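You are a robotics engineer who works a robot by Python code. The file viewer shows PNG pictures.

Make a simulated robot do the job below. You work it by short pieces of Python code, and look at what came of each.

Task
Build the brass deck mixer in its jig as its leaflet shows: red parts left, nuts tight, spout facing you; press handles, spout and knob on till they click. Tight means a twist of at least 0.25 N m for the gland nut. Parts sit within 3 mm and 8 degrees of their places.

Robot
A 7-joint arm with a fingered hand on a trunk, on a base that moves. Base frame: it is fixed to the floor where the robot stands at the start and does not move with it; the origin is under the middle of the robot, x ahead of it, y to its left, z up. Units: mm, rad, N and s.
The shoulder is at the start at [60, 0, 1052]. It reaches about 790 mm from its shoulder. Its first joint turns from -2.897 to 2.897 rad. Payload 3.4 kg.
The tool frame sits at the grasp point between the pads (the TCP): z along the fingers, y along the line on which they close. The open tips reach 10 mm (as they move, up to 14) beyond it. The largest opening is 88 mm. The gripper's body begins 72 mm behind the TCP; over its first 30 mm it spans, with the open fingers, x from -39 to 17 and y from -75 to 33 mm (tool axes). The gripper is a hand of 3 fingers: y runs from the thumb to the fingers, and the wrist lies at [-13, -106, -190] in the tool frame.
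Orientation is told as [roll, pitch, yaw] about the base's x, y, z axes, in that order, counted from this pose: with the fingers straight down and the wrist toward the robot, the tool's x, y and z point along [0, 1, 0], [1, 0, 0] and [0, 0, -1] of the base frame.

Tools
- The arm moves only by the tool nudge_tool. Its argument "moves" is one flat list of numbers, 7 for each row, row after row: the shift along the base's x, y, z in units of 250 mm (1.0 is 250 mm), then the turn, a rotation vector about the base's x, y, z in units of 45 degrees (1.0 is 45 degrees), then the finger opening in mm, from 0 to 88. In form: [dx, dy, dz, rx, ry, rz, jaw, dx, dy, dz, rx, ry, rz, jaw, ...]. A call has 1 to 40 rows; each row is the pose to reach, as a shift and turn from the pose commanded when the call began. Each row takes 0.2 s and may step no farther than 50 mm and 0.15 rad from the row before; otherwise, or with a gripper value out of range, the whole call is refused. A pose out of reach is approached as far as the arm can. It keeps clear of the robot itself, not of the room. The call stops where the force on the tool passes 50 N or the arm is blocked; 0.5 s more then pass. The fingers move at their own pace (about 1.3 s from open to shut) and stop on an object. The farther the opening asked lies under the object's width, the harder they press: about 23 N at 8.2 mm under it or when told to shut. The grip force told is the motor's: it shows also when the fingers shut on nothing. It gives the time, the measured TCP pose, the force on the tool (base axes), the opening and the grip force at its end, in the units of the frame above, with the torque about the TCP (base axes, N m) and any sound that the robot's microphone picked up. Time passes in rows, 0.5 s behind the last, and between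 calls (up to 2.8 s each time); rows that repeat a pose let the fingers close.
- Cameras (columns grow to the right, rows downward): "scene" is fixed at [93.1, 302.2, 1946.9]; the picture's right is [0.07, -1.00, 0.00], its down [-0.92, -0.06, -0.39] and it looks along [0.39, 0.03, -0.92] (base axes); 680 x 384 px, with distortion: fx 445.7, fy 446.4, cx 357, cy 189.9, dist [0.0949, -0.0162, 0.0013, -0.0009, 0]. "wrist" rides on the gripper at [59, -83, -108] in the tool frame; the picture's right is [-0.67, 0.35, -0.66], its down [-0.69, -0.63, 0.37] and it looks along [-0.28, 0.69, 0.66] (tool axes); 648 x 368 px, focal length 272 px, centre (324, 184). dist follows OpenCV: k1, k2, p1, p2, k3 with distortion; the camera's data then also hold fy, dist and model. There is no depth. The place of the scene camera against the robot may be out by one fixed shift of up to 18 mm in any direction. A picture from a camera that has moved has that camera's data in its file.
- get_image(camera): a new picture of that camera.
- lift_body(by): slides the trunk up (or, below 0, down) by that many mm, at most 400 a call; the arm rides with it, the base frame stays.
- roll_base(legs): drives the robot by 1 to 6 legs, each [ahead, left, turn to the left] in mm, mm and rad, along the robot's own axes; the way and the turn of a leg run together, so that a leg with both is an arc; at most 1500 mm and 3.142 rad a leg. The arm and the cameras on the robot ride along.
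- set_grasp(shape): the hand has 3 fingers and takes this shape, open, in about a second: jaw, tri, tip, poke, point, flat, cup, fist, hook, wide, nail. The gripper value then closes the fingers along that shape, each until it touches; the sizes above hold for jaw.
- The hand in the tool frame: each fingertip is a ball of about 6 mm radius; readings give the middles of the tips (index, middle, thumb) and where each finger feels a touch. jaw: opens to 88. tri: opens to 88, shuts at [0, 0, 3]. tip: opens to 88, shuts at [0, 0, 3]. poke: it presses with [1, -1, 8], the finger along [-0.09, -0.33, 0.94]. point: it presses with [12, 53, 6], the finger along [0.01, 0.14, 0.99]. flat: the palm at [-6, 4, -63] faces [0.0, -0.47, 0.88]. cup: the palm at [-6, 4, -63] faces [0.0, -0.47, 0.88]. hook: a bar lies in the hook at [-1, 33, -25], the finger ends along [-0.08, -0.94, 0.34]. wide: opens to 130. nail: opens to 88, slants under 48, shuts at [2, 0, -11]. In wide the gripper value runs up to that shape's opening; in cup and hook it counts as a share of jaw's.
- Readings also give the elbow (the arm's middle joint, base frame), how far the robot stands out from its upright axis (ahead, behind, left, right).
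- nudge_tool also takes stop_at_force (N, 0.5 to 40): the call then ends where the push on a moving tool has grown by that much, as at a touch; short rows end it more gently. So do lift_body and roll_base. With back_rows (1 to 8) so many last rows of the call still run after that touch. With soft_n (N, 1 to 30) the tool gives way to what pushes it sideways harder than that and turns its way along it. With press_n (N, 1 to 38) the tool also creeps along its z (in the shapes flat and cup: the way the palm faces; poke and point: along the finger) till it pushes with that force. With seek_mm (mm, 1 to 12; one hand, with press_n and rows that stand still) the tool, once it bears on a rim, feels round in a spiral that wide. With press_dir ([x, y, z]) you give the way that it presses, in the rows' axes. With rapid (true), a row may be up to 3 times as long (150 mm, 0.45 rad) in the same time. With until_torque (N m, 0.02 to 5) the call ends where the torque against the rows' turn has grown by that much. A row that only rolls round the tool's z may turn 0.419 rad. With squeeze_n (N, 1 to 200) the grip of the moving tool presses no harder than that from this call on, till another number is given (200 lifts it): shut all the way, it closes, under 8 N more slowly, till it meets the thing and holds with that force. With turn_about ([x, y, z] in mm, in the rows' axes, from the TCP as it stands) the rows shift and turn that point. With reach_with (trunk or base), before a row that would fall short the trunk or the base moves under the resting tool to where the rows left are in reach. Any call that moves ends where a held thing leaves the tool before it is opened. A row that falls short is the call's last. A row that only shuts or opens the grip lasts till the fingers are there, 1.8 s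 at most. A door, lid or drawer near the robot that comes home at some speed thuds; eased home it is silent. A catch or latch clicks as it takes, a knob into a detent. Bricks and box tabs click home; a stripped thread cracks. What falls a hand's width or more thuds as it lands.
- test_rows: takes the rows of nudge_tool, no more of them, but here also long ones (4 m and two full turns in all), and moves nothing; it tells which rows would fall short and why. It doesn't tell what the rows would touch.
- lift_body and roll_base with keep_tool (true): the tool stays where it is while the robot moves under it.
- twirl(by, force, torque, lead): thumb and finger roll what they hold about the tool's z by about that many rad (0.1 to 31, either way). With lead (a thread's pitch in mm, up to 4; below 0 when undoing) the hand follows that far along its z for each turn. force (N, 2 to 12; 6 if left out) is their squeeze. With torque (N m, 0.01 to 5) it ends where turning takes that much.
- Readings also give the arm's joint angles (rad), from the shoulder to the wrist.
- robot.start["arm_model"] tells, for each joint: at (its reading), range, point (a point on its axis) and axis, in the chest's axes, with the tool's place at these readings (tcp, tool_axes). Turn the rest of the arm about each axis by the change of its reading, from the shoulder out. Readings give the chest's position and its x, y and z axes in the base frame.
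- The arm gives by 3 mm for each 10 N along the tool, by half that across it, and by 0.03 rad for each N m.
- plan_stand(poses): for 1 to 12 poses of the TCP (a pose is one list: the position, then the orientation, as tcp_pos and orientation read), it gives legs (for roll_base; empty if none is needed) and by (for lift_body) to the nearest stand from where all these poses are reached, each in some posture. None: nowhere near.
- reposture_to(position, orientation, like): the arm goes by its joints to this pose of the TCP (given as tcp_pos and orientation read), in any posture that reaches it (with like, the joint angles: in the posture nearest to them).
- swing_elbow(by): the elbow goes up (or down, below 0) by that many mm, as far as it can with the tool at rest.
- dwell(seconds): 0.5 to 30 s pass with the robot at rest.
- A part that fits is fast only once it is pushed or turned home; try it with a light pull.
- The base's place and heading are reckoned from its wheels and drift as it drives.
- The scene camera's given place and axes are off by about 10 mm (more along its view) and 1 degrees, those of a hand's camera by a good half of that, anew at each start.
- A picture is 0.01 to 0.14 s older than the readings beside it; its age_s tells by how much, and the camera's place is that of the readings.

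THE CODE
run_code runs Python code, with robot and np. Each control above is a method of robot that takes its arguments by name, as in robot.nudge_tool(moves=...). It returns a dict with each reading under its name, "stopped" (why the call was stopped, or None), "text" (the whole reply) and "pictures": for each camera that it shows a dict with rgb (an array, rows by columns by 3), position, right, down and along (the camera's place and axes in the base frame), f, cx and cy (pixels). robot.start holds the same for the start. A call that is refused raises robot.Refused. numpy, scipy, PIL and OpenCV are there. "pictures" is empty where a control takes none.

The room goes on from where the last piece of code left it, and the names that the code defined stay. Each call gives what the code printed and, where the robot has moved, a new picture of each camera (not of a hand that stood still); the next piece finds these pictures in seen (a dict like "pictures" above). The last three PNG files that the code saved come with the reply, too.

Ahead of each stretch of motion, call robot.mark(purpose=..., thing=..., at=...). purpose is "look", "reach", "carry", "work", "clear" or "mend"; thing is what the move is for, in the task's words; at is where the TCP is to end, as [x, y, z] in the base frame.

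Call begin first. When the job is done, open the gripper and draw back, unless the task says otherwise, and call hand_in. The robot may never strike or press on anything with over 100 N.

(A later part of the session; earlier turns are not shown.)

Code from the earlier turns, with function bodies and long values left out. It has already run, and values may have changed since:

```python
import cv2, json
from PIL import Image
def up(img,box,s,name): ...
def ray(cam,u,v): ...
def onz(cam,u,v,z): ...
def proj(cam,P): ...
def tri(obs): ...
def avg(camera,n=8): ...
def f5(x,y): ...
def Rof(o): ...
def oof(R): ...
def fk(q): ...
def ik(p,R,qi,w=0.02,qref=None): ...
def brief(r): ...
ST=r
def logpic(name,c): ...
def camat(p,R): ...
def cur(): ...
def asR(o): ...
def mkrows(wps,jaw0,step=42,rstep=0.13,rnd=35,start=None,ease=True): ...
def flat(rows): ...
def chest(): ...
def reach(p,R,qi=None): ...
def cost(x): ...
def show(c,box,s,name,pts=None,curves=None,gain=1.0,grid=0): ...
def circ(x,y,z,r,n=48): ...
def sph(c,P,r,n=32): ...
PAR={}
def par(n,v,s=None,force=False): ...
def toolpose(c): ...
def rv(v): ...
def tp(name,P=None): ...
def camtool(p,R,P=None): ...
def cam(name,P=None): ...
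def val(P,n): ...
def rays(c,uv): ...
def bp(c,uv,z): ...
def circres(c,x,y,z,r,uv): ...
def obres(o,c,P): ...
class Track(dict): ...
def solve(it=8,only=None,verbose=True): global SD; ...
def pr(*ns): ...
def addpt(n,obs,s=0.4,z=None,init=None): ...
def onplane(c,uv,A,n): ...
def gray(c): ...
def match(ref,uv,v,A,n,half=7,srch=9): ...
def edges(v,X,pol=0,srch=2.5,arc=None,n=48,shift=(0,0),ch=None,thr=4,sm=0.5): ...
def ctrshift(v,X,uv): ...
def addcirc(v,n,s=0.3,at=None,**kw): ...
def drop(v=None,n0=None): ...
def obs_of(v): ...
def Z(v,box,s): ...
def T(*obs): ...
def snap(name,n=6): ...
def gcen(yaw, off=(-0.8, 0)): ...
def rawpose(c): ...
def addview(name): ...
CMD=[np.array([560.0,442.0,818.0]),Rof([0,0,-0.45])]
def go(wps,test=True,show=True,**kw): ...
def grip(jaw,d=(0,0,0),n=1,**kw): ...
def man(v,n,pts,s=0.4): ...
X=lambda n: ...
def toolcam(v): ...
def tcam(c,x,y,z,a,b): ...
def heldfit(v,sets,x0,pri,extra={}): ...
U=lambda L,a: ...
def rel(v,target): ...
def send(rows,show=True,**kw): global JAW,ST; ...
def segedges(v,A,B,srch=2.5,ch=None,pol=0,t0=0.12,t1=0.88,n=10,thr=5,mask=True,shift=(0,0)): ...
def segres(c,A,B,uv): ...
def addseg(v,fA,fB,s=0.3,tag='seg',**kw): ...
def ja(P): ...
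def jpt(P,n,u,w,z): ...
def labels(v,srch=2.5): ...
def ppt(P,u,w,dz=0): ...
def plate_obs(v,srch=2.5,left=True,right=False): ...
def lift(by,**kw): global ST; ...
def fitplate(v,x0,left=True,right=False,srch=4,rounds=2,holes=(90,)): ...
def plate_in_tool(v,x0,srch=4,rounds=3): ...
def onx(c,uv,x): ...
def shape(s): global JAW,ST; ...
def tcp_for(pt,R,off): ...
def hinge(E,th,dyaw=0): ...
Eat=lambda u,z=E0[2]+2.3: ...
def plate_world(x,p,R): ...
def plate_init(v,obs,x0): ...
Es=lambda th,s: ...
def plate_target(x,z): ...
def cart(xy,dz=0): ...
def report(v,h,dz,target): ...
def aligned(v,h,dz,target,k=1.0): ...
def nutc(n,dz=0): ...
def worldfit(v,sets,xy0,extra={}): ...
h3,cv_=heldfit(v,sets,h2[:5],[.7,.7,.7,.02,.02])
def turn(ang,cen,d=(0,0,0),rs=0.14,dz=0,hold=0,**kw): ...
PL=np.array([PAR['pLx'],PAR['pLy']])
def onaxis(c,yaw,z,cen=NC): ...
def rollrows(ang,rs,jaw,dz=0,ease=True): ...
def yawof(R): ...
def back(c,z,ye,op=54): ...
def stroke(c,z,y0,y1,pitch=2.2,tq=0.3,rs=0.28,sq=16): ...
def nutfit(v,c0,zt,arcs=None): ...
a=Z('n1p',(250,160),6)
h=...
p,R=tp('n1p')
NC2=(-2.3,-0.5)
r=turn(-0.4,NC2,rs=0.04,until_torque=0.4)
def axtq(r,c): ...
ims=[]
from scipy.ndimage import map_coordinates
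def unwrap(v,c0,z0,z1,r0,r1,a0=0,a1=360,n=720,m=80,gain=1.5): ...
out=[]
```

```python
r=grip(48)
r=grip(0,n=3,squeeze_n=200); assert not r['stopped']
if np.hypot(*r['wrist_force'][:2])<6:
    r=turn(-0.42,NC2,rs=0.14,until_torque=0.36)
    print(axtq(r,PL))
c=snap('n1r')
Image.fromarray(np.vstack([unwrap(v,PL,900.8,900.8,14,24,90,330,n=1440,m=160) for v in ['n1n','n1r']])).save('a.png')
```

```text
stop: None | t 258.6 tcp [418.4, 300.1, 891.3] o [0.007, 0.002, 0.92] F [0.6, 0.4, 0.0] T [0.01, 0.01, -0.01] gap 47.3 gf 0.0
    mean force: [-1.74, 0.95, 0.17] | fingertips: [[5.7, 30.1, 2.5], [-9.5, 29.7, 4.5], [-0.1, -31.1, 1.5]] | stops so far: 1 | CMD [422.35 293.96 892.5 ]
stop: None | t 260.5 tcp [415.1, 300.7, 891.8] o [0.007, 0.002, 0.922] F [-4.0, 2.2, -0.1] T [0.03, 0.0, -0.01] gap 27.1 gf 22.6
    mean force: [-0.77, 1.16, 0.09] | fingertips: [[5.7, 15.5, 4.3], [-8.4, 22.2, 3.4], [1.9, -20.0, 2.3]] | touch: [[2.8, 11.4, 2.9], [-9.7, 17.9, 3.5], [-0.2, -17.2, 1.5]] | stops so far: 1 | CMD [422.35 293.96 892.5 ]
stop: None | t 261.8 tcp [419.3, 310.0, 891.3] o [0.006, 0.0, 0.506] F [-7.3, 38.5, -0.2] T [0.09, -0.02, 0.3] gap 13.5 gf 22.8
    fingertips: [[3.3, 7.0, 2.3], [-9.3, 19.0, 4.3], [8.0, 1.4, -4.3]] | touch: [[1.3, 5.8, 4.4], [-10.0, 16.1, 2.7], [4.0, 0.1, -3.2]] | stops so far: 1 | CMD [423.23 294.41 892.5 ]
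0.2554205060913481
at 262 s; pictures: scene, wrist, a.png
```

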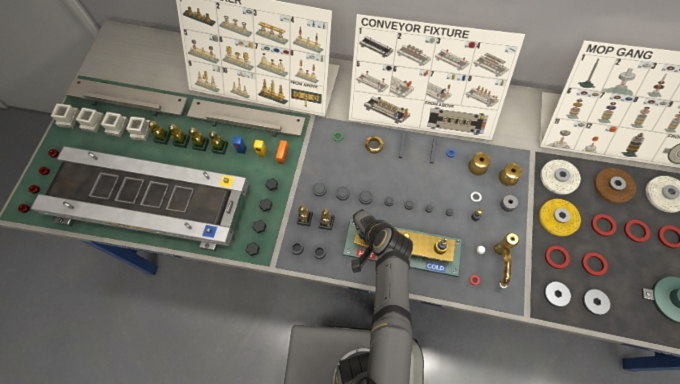

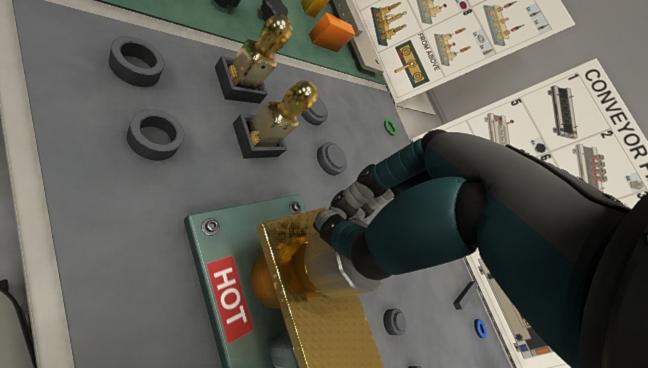

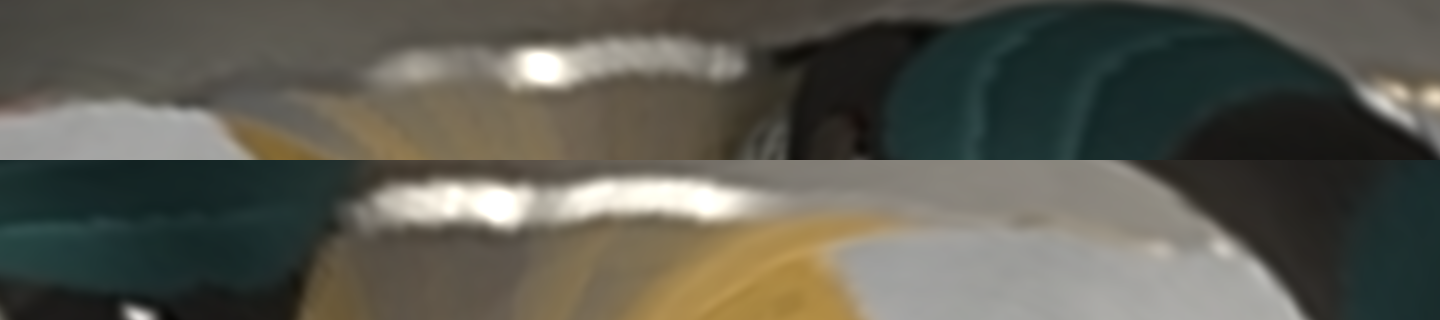

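```python
robot.mark(purpose='mend',thing='left gland nut',at=[PL[0],PL[1],892])
r=grip(56,squeeze_n=200)
c=snap('n1s'); print(tp('n1s')[0]); print(r['text'])
show(c,(200,130,450,330),5,'a.png',curves=[proj(c,circ(*PL,901.3,19.3,n=72))],gain=1.3)
```

```text
stop: None | t 264.1 tcp [419.7, 308.9, 892.5] o [0.006, -0.002, 0.514] F [-0.1, -0.3, 0.2] T [-0.02, -0.01, -0.02] gap 56.7 gf 0.0
    mean force: [1.73, 3.13, 0.3] | fingertips: [[5.5, 34.4, 4.1], [-9.2, 33.7, 3.0], [-0.1, -34.3, 2.2]] | stops so far: 1 | CMD [423.23 294.41 892.5 ]
[419.26 308.92 892.29]
time_s: 264.1
tcp_pos: [419.7, 308.9, 892.5]
orientation: [0.006, -0.002, 0.514]
wrist_force: [-0.1, -0.3, 0.2]
mean force: [1.73, 3.13, 0.3]
ft_torque: [-0.02, -0.01, -0.02]
finger_gap: 56.7
finger_force: 0.0
shape: jaw
fingertips: [[5.5, 34.4, 4.1], [-9.2, 33.7, 3.0], [-0.1, -34.3, 2.2]]
joint angles: [-0.34, -0.305, -0.424, 2.374, 0.463, 0.552, -0.946]
elbow: [47.9, 244.6, 1206.5]
joints allow a turn about the tool's z of: [3.84, -2.443]
trunk travel left (down, up): [-422.0, 168.0]
robot x, y, heading: [29.6, 276.4, 0.002]
stands out: [451.0, 249.0, 255.0, 256.0]
chest position: [29.1, 277.3, 947.6]
chest axes: [[1.0, -0.0001, 0.0006], [0.0001, 1.0, -0.0005], [-0.0006, 0.0005, 1.0]]
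stops so far: 1
at 264 s; pictures: scene, wrist, a.png
```

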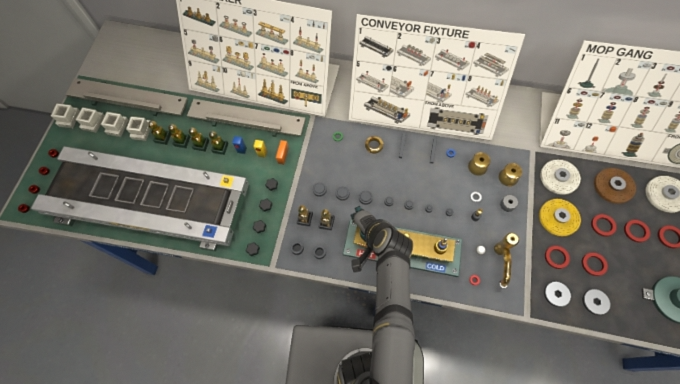

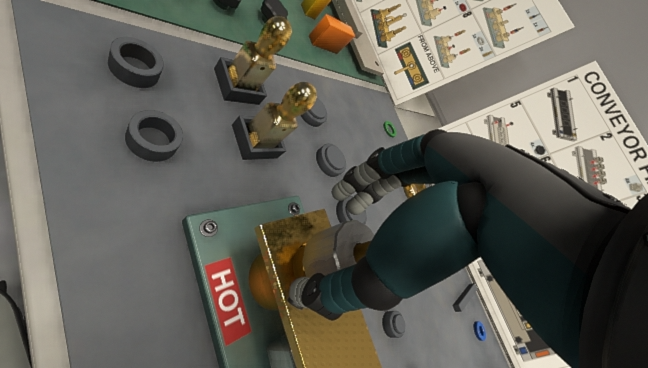

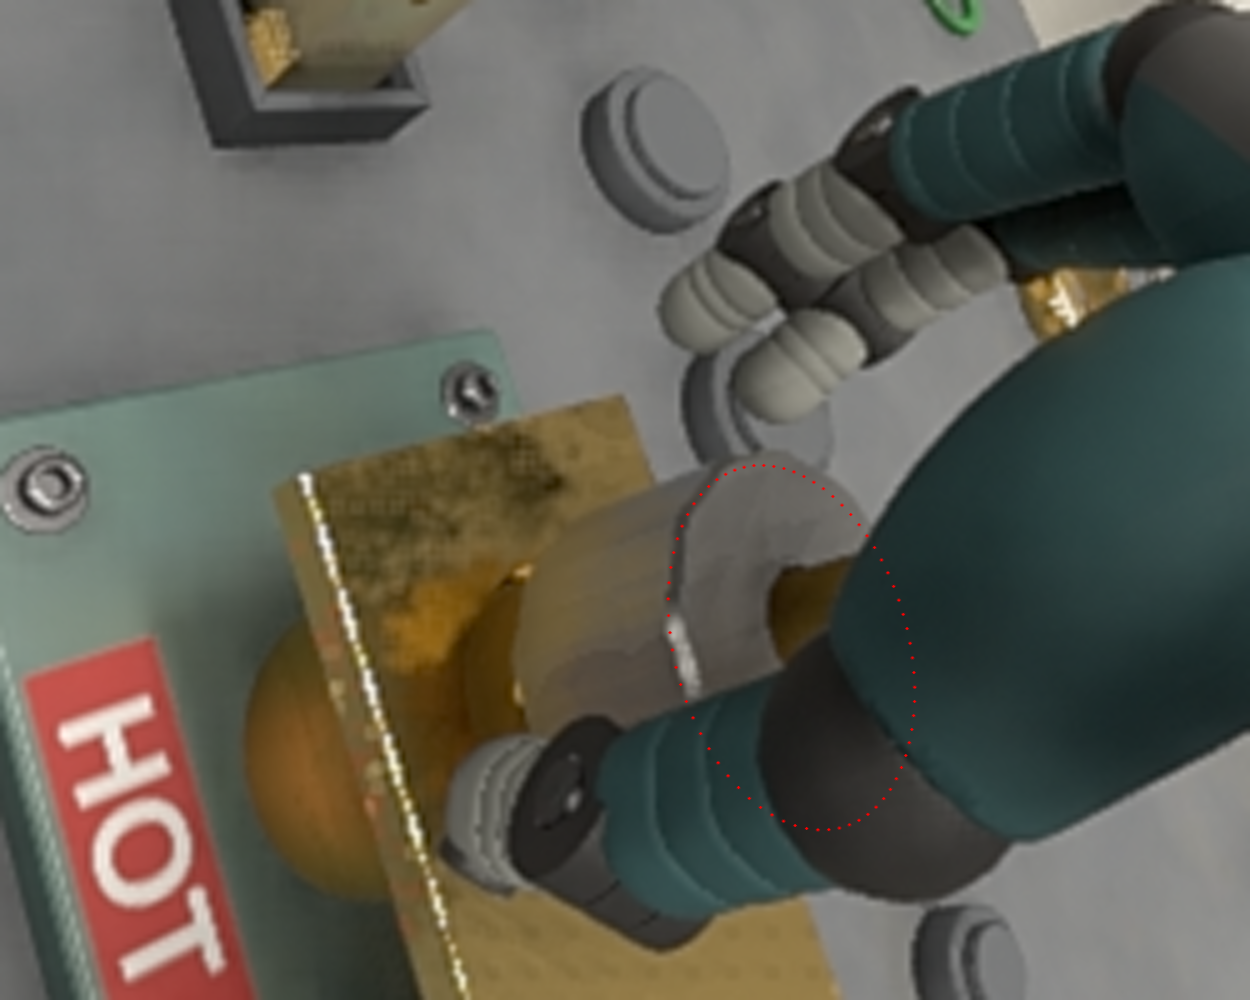

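```python
def sync(r=None,v=None):
    r=r or ST; p=np.array(r['tcp_pos'],float)
    if v is not None: p=(p+tp(v)[0])/2
    CMD[0]=p; CMD[1]=Rof(r['orientation'])
_send0=send
def send(rows,show=True,**kw):
    r=_send0(rows,show=show,**kw)
    m=np.array(r['tcp_pos'],float)-np.array(r['wrist_force'])*[0.15,0.15,0.3]
    if np.linalg.norm((m-CMD[0])[:2])>3.2:
        print('   !! commanded pose drifted by',m-CMD[0]); CMD[0][:2]=m[:2]
    return r
sync(v='n1s')
r=go([(np.r_[PL,893.5],1.15,52)],rstep=0.145)
c=snap('n1t'); p,R=tp('n1t'); print('nut in tool',R.T@(np.r_[PL,901.3]-p))
show(c,(250,160,400,300),6,'a.png',curves=[proj(c,circ(*PL,901.3,19.3,n=72)),proj(c,circ(*PL,875.3,19.3,n=72))],gain=1.5)
Image.fromarray(np.vstack([unwrap(v,PL,900.8,900.8,14,24,90,330,n=1440,m=160) for v in ['n1n','n1s','n1t']])).save('b.png')
```

```text
stop: None | t 265.9 tcp [428.6, 278.9, 895.1] o [-0.006, 0.002, 1.125] F [2.5, 1.0, -0.3] T [0.0, -0.02, -0.04] gap 52.9 gf 0.1
    fingertips: [[4.9, 34.3, 2.8], [-9.1, 31.8, 2.9], [0.0, -31.7, 2.2]] | touch: [[5.4, 29.5, 3.3], -, -] | stops so far: 1 | CMD [423.84 292.14 893.5 ]
   !! commanded pose drifted by [  4.38 -13.39   1.69]
nut in tool [ 9.31  9.59 -6.62]
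at 266 s; pictures: scene, wrist, a.png, b.png
```

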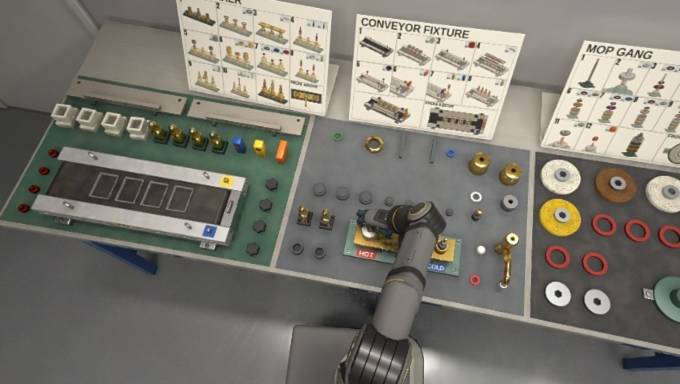

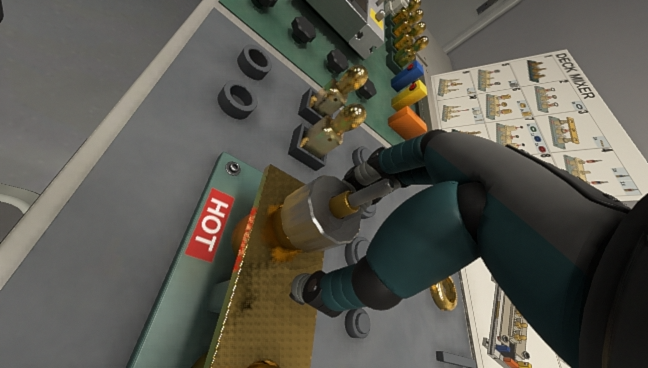

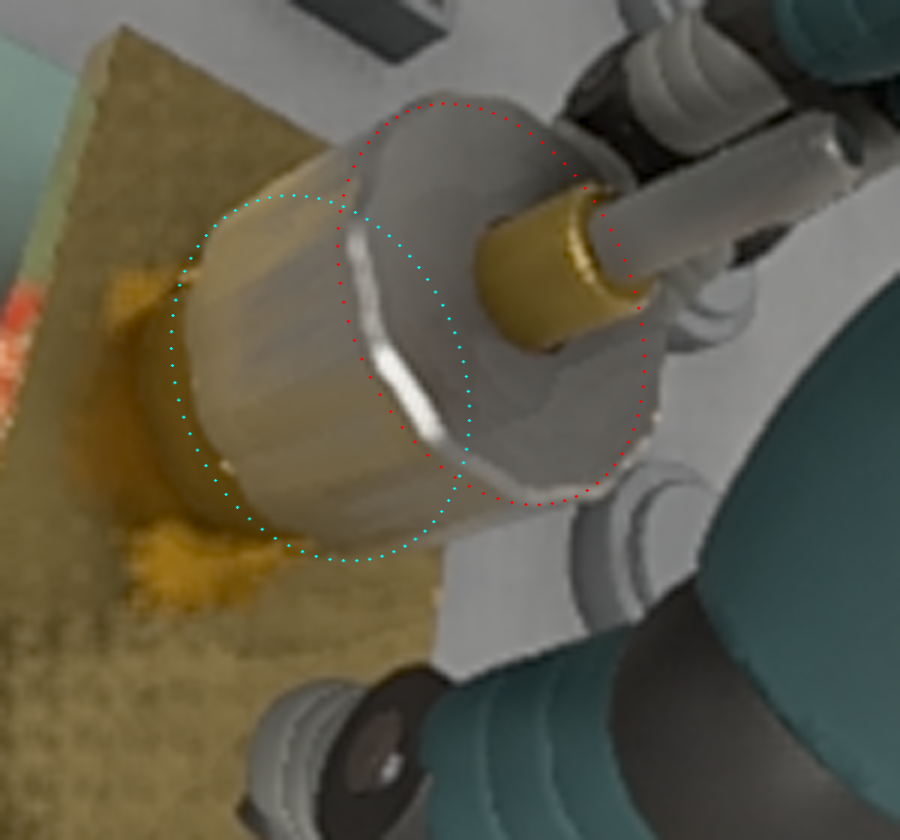

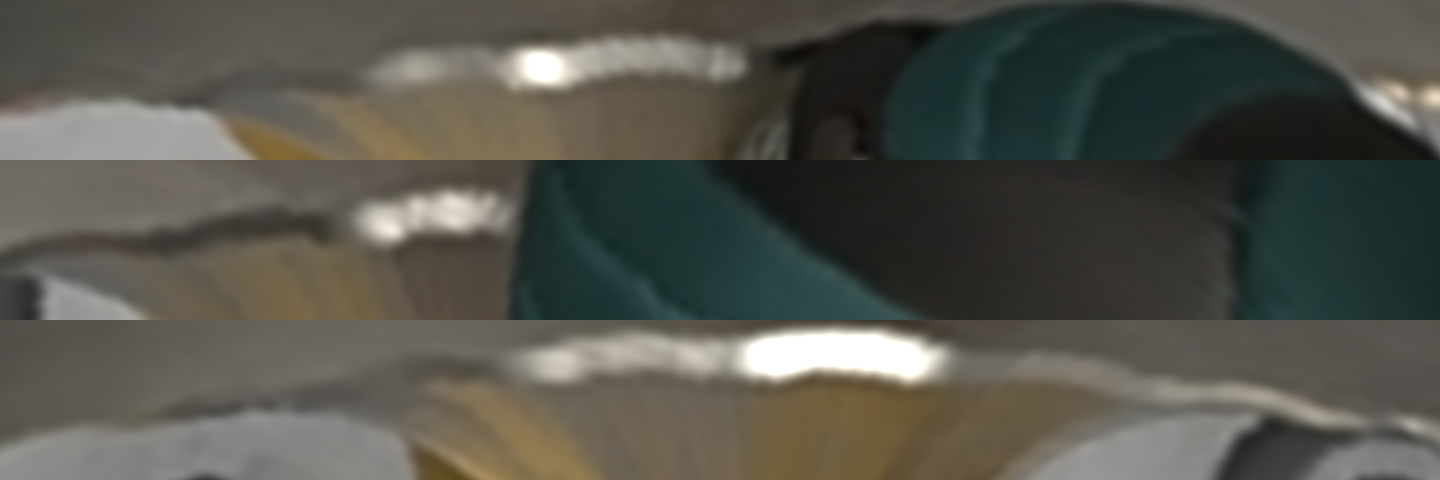

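```python
def send(rows,show=True,**kw):
    r=_send0(rows,show=show,**kw)
    m=np.array(r['tcp_pos'],float)-np.array(r['wrist_force'])*[0.15,0.15,0.3]
    if np.linalg.norm((m-CMD[0])[:2])>3.2: print('   !! tool is off the commanded pose by',m-CMD[0])
    return r
CMD[0]=np.array([427.7,277.9,893.9]); CMD[1]=Rof([-0.006,0.002,1.12])
r=go([(np.r_[PL,893.5],1.15,52)],rstep=0.145,step=10)
c=snap('n1u'); p,R=tp('n1u'); print('nut in tool',R.T@(np.r_[PL,901.3]-p))
show(c,(250,160,400,300),6,'a.png',curves=[proj(c,circ(*PL,901.3,19.3,n=72)),proj(c,circ(*PL,875.3,19.3,n=72))],gain=1.5)
```

```text
stop: None | t 267.2 tcp [423.1, 293.9, 891.9] o [0.001, -0.002, 1.155] F [0.5, 1.1, -0.1] T [-0.01, -0.03, -0.02] gap 51.4 gf 0.1
    fingertips: [[4.1, 30.9, 2.4], [-9.1, 31.8, 2.9], [0.0, -31.7, 2.2]] | stops so far: 1 | CMD [423.84 292.14 893.5 ]
nut in tool [-1.59 -0.89 -8.83]
at 267 s; pictures: scene, wrist, a.png
```

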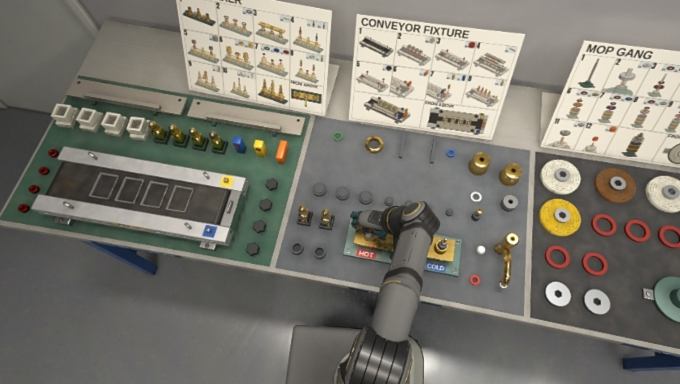

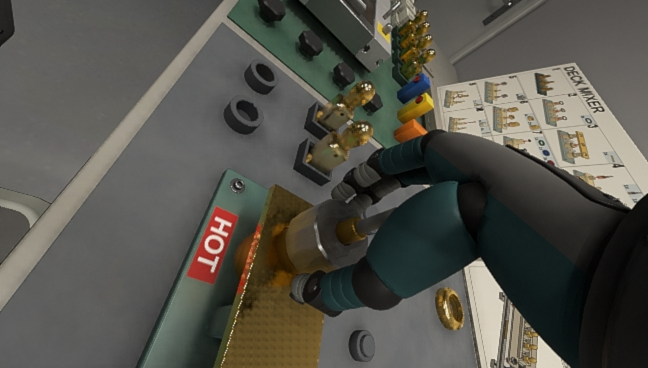

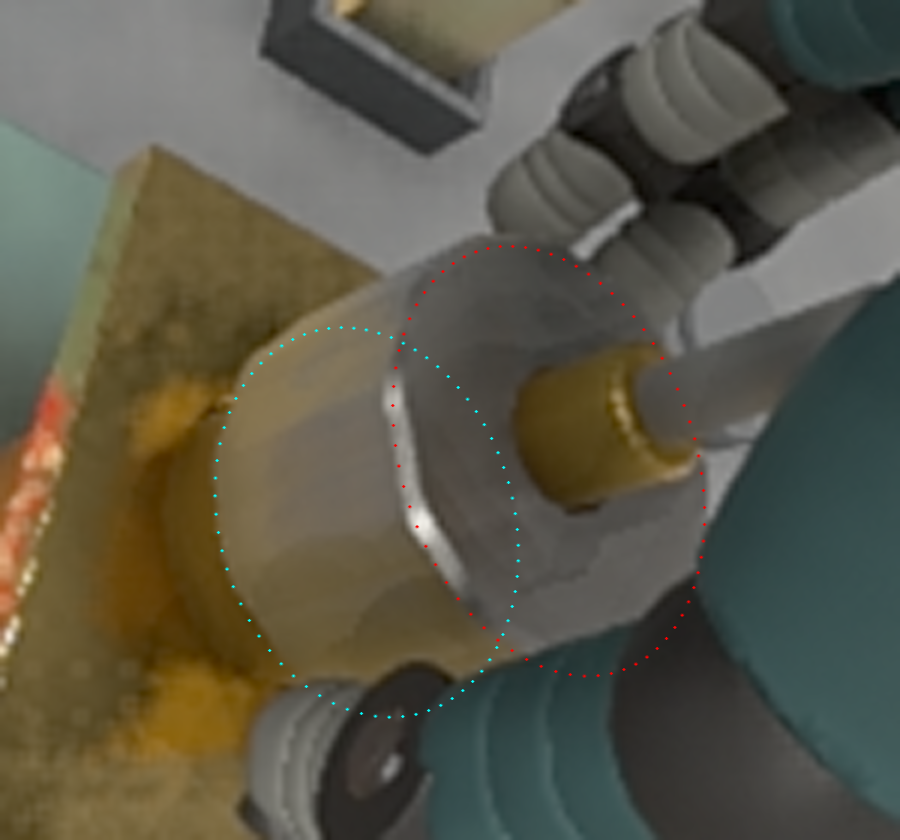

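```python
robot.mark(purpose='work',thing='left gland nut',at=[PL[0],PL[1],893])
rows=np.vstack([np.r_[0,0,0,0,0,0,0.]]*2+[rollrows(-0.6,0.2,0,ease=False)])
r=send(rows,until_torque=0.36,squeeze_n=200); print(axtq(r,PL))
c=snap('n1v')
Image.fromarray(np.vstack([unwrap(v,PL,900.8,900.8,14,24,90,330,n=1440,m=160) for v in ['n1n','n1u','n1v']])).save('b.png')
```

```text
stop: None | t 269.5 tcp [423.7, 293.0, 892.3] o [0.002, -0.007, 0.569] F [2.0, -1.0, 0.3] T [0.1, -0.05, 0.4] gap 27.0 gf 23.6
    fingertips: [[7.0, 19.3, 2.4], [-7.8, 22.5, 3.2], [-8.2, -23.0, 0.6]] | touch: [[6.1, 18.2, 3.1], [-8.3, 17.3, 3.1], [-6.5, -19.4, 1.7]] | stops so far: 1 | CMD [423.84 292.14 893.5 ]
0.3984270677449174
at 269 s; pictures: scene, wrist, b.png
```

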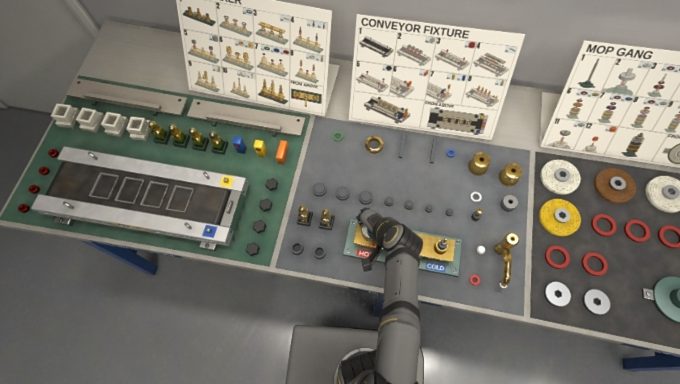

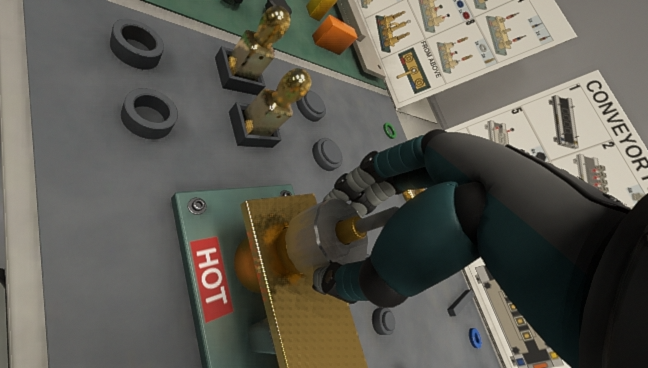

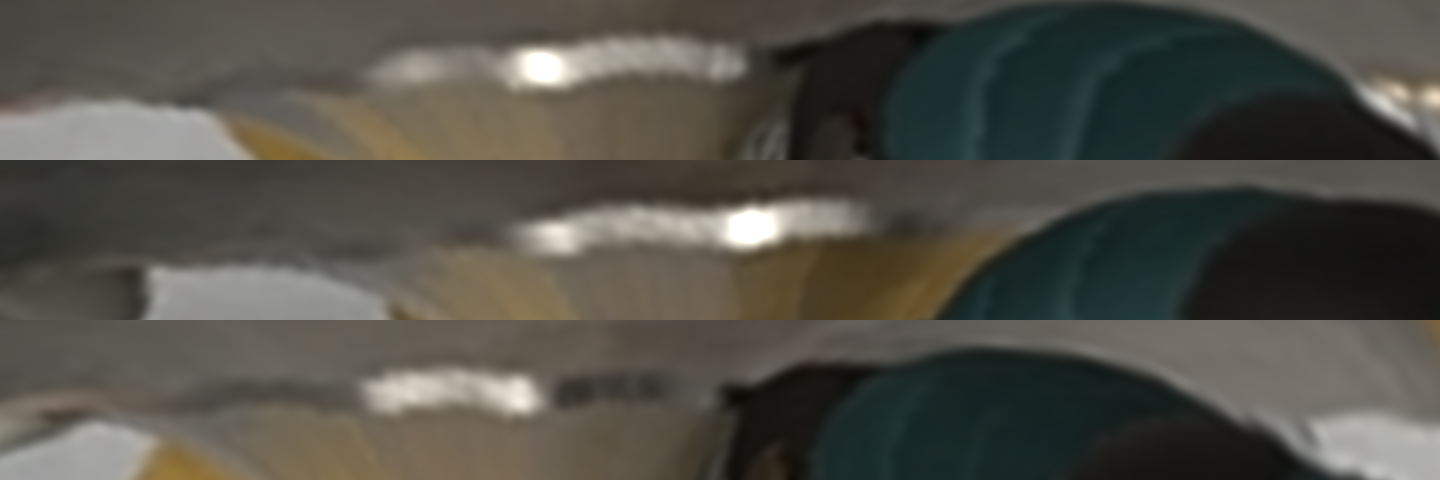

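```python
pr('n2x','n2y'); print([k for k in PAR if k.startswith(('n2','n1','nut'))])
N2=np.array([PAR['n2x'],PAR['n2y']])
robot.mark(purpose='clear',thing='left gland nut',at=[PL[0],PL[1],965])
r=grip(54,squeeze_n=16)
robot.mark(purpose='reach',thing='right gland nut',at=[N2[0],N2[1],823])
hv=onaxis(N2,-0.6,866,cen=(-1.5,-0.5))
r=go([(np.r_[PL,975],0.5,56),(np.r_[520,30,965],-0.4,56),(hv+[0,0,50],-0.6,56),(hv,-0.6,56)],rnd=30)
c=snap('n2a'); show(c,(0,0,648,368),2,'a.png',curves=[proj(c,circ(*N2,830.3,19.3)),proj(c,circ(*N2,804.3,19.3))])
```

```text
n2x=557.5±0.9  n2y=-76.76±1.2
['n1x', 'n1y', 'nutz', 'n2x', 'n2y', 'nutr', 'n1a_x', 'n1a_rx', 'n1a_y', 'n1a_ry', 'n1a_z', 'n1a_rz', 'nuth', 'n1b_x', 'n1b_rx', 'n1b_y', 'n1b_ry', 'n1b_z', 'n1b_rz', 'n1c_x', 'n1c_rx', 'n1c_y', 'n1c_ry', 'n1c_z', 'n1c_rz', 'n1d_x', 'n1d_rx', 'n1d_y', 'n1d_ry', 'n1d_z', 'n1d_rz', 'n1e_x', 'n1e_rx', 'n1e_y', 'n1e_ry', 'n1e_z', 'n1e_rz', 'n1f_x', 'n1f_rx', 'n1f_y', 'n1f_ry', 'n1f_z', 'n1f_rz', 'n1g_x', 'n1g_rx', 'n1g_y', 'n1g_ry', 'n1g_z', 'n1g_rz', 'n1h_x', 'n1h_rx', 'n1h_y', 'n1h_ry', 'n1h_z', 'n1h_rz', 'n1i_x', 'n1i_rx', 'n1i_y', 'n1i_ry', 'n1i_z', 'n1i_rz', 'n1j_x', 'n1j_rx', 'n1j_y', 'n1j_ry', 'n1j_z', 'n1j_rz', 'n1k_x', 'n1k_rx', 'n1k_y', 'n1k_ry', 'n1k_z', 'n1k_rz', 'n1l_x', 'n1l_rx', 'n1l_y', 'n1l_ry', 'n1l_z', 'n1l_rz', 'n1m_x', 'n1m_rx', 'n1m_y', 'n1m_ry', 'n1m_z', 'n1m_rz', 'n1n_x', 'n1n_rx', 'n1n_y', 'n1n_ry', 'n1n_z', 'n1n_rz', 'n1o_x', 'n1o_rx', 'n1o_y', 'n1o_ry', 'n1o_z', 'n1o_rz', 'n1p_x', 'n1p_rx', 'n1p_y', 'n1p_ry', 'n1p_z', 'n1p_rz', 'n1q_x', 'n1q_rx', 'n1q_y', 'n1q_ry', 'n1q_z', 'n1q_rz', 'n1r_x', 'n1r_rx', 'n1r_y', 'n1r_ry', 'n1r_z', 'n1r_rz', 'n1s_x', 'n1s_rx', 'n1s_y', 'n1s_ry', 'n1s_z', 'n1s_rz', 'n1t_x', 'n1t_rx', 'n1t_y', 'n1t_ry', 'n1t_z', 'n1t_rz', 'n1u_x', 'n1u_rx',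 'n1u_y', 'n1u_ry', 'n1u_z', 'n1u_rz', 'n1v_x', 'n1v_rx', 'n1v_y', 'n1v_ry', 'n1v_z', 'n1v_rz']
stop: None | t 270.9 tcp [423.3, 293.2, 892.6] o [0.001, -0.004, 0.554] F [-0.3, -0.4, -0.7] T [0.0, 0.0, -0.01] gap 54.9 gf 0.1
    mean force: [0.78, -0.46, -0.59] | fingertips: [[4.5, 33.2, 4.4], [-9.1, 33.0, 3.5], [-0.4, -34.3, 3.3]] | stops so far: 1 | CMD [423.84 292.14 893.5 ]
stop: None | t 274.3 tcp [558.6, -74.1, 864.9] o [-0.001, 0.002, -0.6] F [0.5, 0.0, 0.0] T [0.0, 0.01, -0.02] gap 56.5 gf 0.1
    fingertips: [[5.6, 33.6, 3.9], [-9.1, 34.6, 3.3], [-0.2, -35.1, 3.3]] | stops so far: 1 | CMD [558.81 -75.8  866.  ]
at 274 s; pictures: scene, wrist, a.png
```

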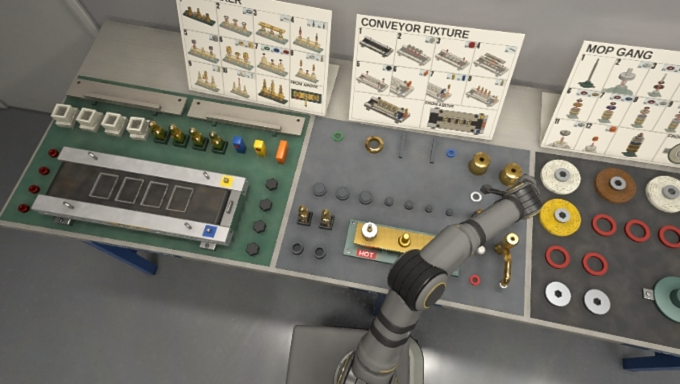

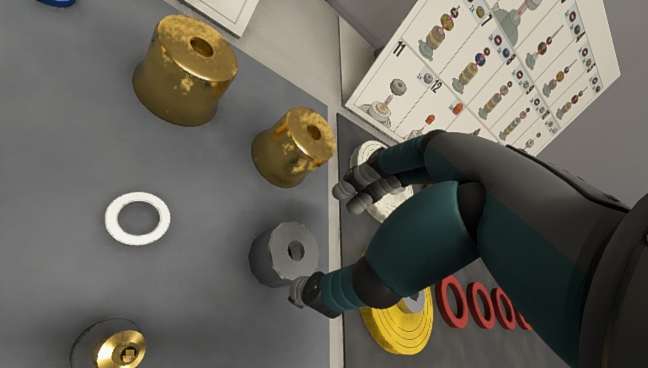

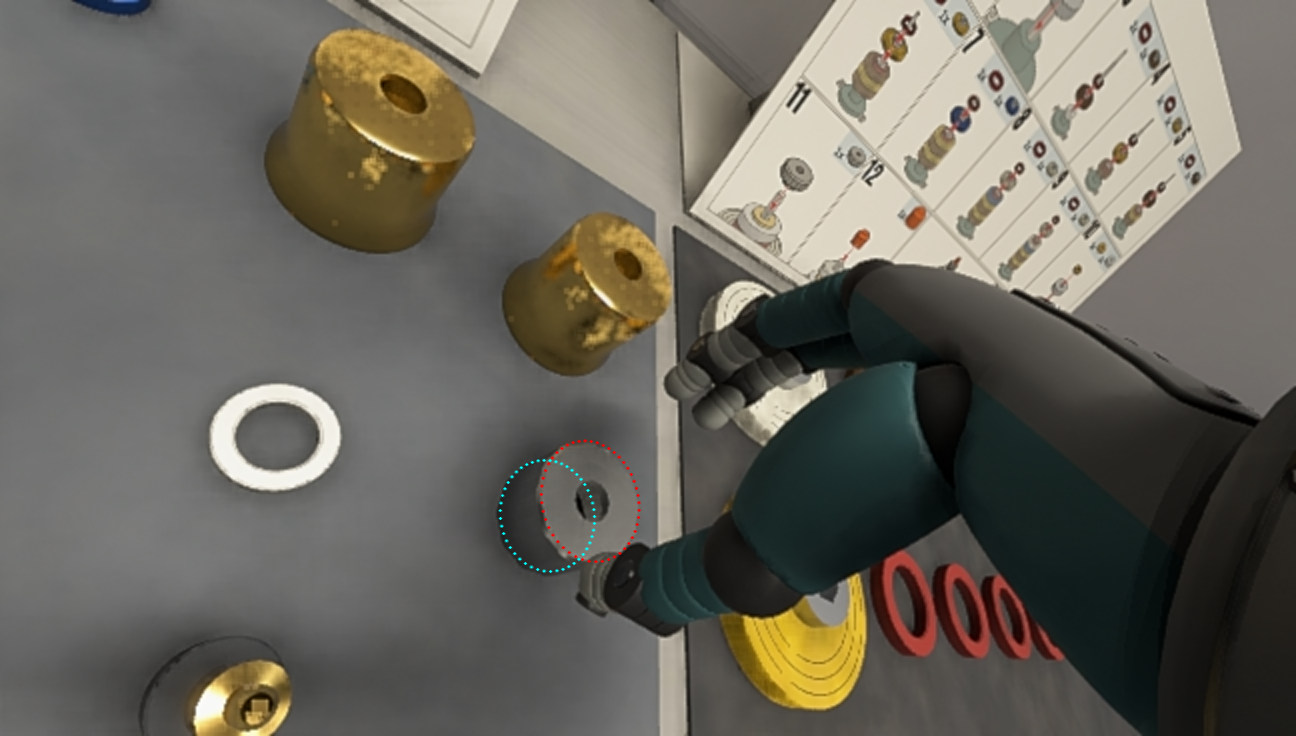

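```python
e1=edges('n2a',(*N2,830.3,19.1),arc=[(200,60)],thr=2); e2=edges('n2a',(*N2,804.3,19.1),arc=[(100,260)],thr=2); e3=edges('n2a',(*N2,830.3,6.5),n=20,thr=2)
x,cu=worldfit('n2a',[(830.3,'r',e1),(804.3,'r',e2),(830.3,'rh',e3)],N2,extra={'r':(19.1,0.3),'rh':(6.5,.5)})
show(cam('n2a'),(235,205,335,300),8,'a.png',pts=np.vstack([e1,e2,e3]),curves=cu,gain=1.6)
print(tp('n2a')[0],CMD[0])
```

```text
world [556.77 -76.02] {'r': 19.53, 'rh': 6.58} sd [0.08 0.09 0.08 0.1 ] chi 46.6
[557.83 -74.92 865.22] [558.81 -75.8  866.  ]
at 274 s; pictures: a.png
```

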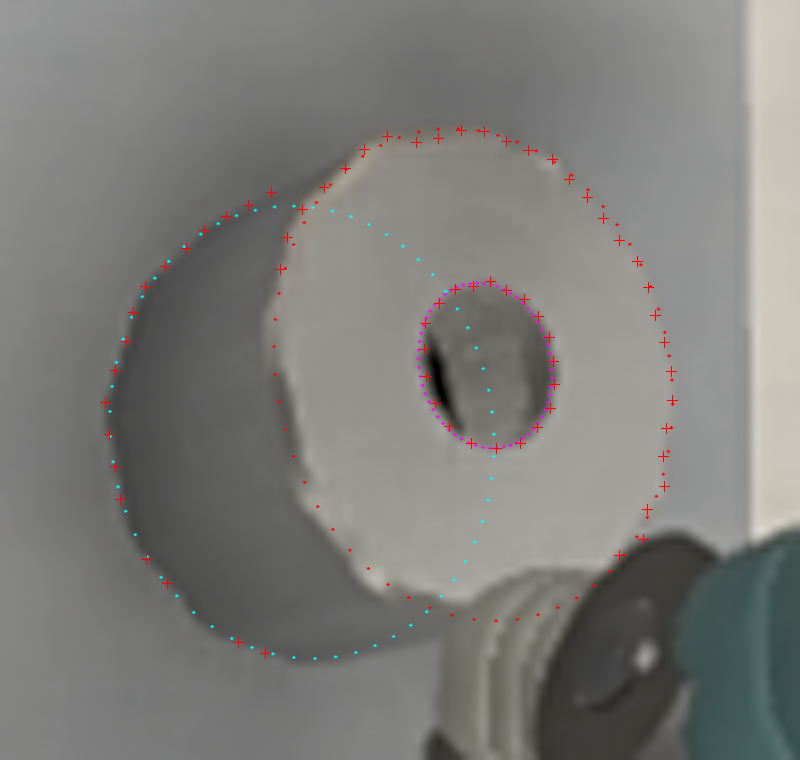

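```python
print(h3)
tg=onaxis(x[:2],-0.6,823.0,cen=(-1.0,-0.5))
r=go([(rel('n2a',tg),-0.6,52)],step=25); assert not r['stopped']
r=grip(0,squeeze_n=16); assert not r['stopped']
PR=np.array([PAR['pRx'],PAR['pRy']]); print(PR)
print(r['finger_gap'])
c=snap('n2b'); show(c,(230,140,420,320),5,'a.png',gain=1.4)
```

```text
[-0.2  -2.35 -7.55  0.    0.01]
stop: None | t 275.5 tcp [558.8, -76.3, 823.8] o [-0.001, 0.0, -0.6] F [-0.3, -0.8, -0.3] T [-0.01, 0.02, 0.0] gap 52.9 gf 0.0
    fingertips: [[4.5, 31.9, 4.0], [-9.2, 32.0, 3.6], [0.2, -32.9, 2.5]] | stops so far: 1 | CMD [558.72 -76.36 823.78]
stop: None | t 277.0 tcp [558.7, -76.2, 823.6] o [-0.001, 0.0, -0.6] F [-0.1, 0.2, 0.3] T [0.02, -0.03, -0.01] gap 32.6 gf 16.6
    mean force: [-0.1, -0.04, -0.07] | fingertips: [[5.9, 22.0, 3.0], [-11.1, 22.4, 3.0], [0.6, -24.0, 2.0]] | touch: [[3.9, 17.4, 4.1], [-7.9, 18.0, 2.4], [0.1, -20.2, 2.0]] | stops so far: 1 | CMD [558.72 -76.36 823.78]
[404.42 113.36]
32.6
at 277 s; pictures: scene, wrist, a.png
```

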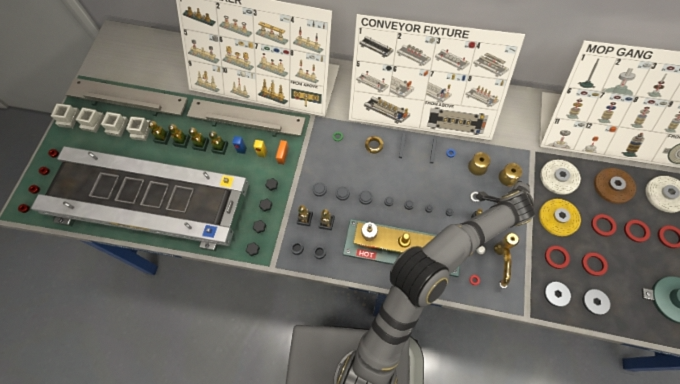

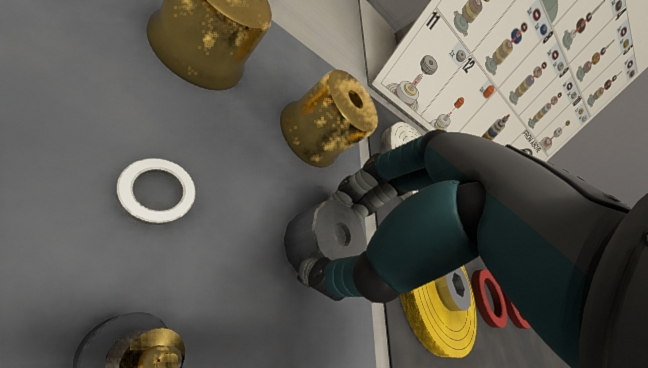

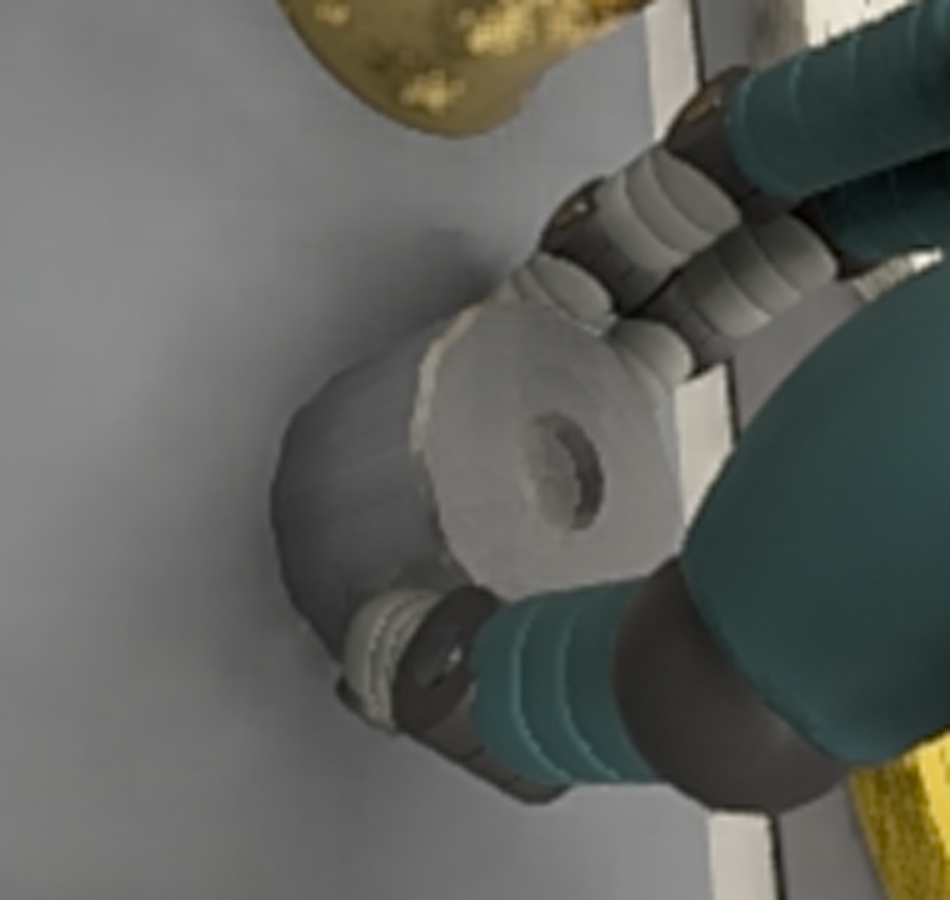

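```python
robot.mark(purpose='carry',thing='right gland nut',at=[PR[0],PR[1],903])
hv=onaxis(PR,1.7,964,cen=(-1.0,-0.8))
r=go([(CMD[0]+[0,0,100],-0.5,0),(np.r_[470,35,975],0.6,0),(hv,1.7,0)],rnd=45,rstep=0.145)
c=snap('n2c'); show(c,(200,140,420,330),5,'a.png',gain=1.4,curves=[proj(c,circ(*PR,936.5,3.5)),proj(c,circ(*PR,912.5,5.6)),proj(c,circ(*PR,883.4,13))])
```

```text
stop: None | t 281.4 tcp [404.2, 114.6, 965.1] o [-0.002, 0.002, 1.699] F [-0.1, 0.0, -1.1] T [0.03, 0.0, 0.05] gap 30.7 gf 16.3
    fingertips: [[5.4, 21.1, 2.8], [-9.9, 21.5, 3.5], [0.2, -23.2, 1.7]] | touch: [[3.4, 18.3, 3.1], [-8.7, 17.8, 3.6], [-1.0, -21.4, 1.9]] | stops so far: 1 | CMD [403.33 114.02 964.  ]
at 281 s; pictures: scene, wrist, a.png
```

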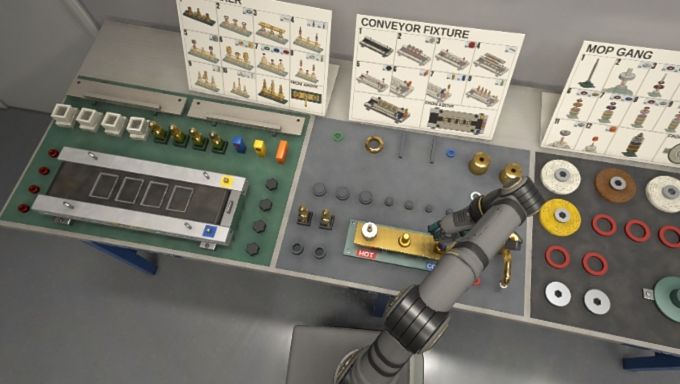

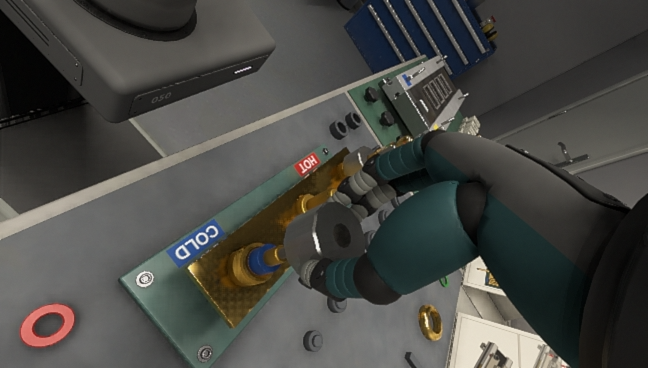

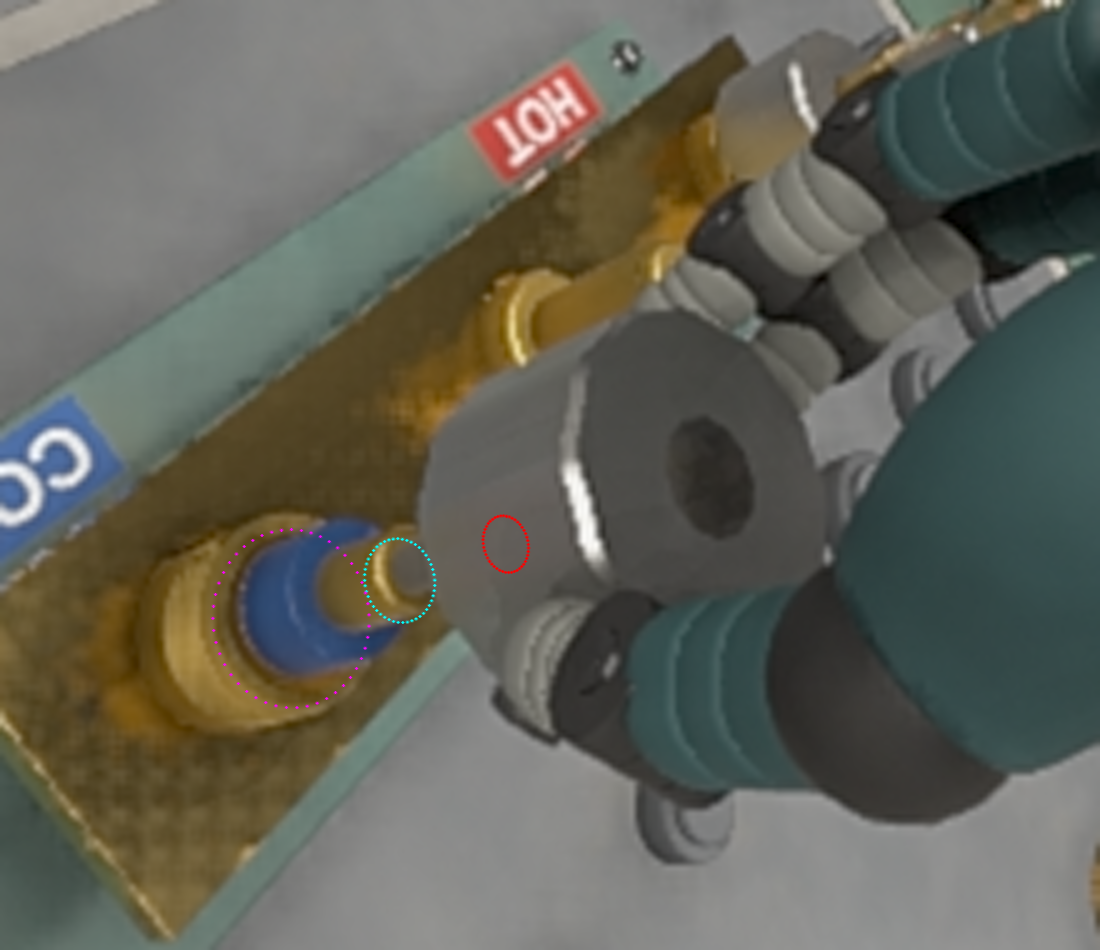

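```python
v='n2c'; e=labels(v); solve(4,only=[v+'_'+k for k in ('x','y','z','rx','ry','rz')],verbose=False); print(tp(v)[0],CMD[0])
a=Z(v,(200,140),5)
hole=U([(700,416),(675,432),(667,462),(678,505),(700,530),(725,538),(748,520),(754,485),(742,445),(722,423)],a)
top=U([(665,310),(622,322),(582,365),(562,460),(600,568),(740,340),(800,410),(826,500),(830,555)],a)
bot=U([(470,385),(440,425),(420,490),(425,555),(460,630)],a)
h4,cu=heldfit(v,[(0,6.55,hole),(0.5,19.3,top),(26,19.3,bot)],np.array([-1,-1,-7.3,0,0]),[2,2,0.7,0.02,0.02])
c=cam(v)
x,cw=worldfit(v,[(896.5,'rb',U([(243,585),(250,630),(280,665),(310,676)],a)[:0]+U([(300,535),(275,570),(283,615),(310,650)],a)),(896.5,5.6,U([(318,585),(330,615),(355,630),(328,558)],a)),(912.0,5.6,U([(385,533),(366,560),(372,595),(400,618)],a))],PR,extra={'rb':(10.5,1.5)})
show(c,(200,140,420,330),5,'a.png',gain=1.4,curves=cu+cw+[proj(c,circ(*PR,883.4,13))])
report(v,h4,0,PR); report(v,h4,26,PR)
```

```text
[403.76 114.01 963.48] [403.33 114.02 964.  ]
held [-0.8  -1.78 -9.15] tilt [-7.13 16.68] {} sd [0.21 0.29 0.35] [8.33 7.69] chi 38.3
world [404.22 113.98] {'rb': 10.41} sd [0.17 0.24 0.24] chi 55.6
end at [404.77 112.37 972.64] axis [  -16.     3. -1000.] shift [-0.35  0.99]
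end at [404.35 112.45 946.64] axis [  -16.     3. -1000.] shift [0.07 0.91]
at 281 s; pictures: a.png
```

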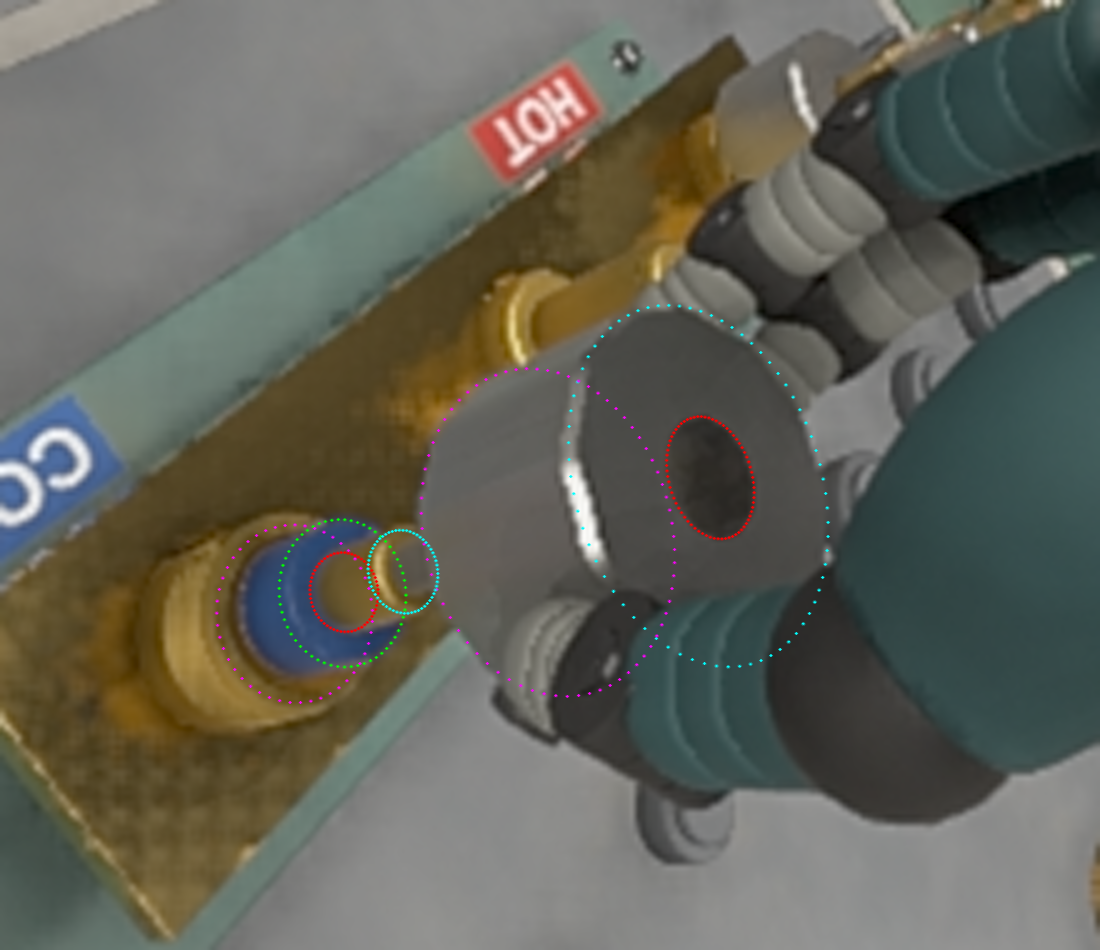

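```python
r=go([(CMD[0]+[-0.9,0.5,-12],1.7,0),(np.r_[CMD[0][:2]+[-0.9,0.5],916],1.7,0)],step=10,stop_at_force=3,rnd=3)
c=snap('n2d'); v='n2d'
show(c,(270,170,400,290),8,'a.png',gain=1.5,curves=[proj(c,circ(*PR,936.5,3.5))])
```

```text
stop: None | t 283.8 tcp [402.3, 115.7, 914.9] o [-0.002, 0.0, 1.698] F [0.0, -0.4, -1.3] T [-0.03, -0.03, -0.01] gap 30.3 gf 15.7
    fingertips: [[5.4, 21.1, 2.8], [-9.9, 21.5, 3.5], [0.2, -23.2, 1.7]] | touch: [[4.6, 17.3, 2.6], [-7.9, 17.7, 3.6], [0.5, -21.1, 2.0]] | stops so far: 1 | CMD [402.43 114.52 916.  ]
at 284 s; pictures: scene, wrist, a.png
```

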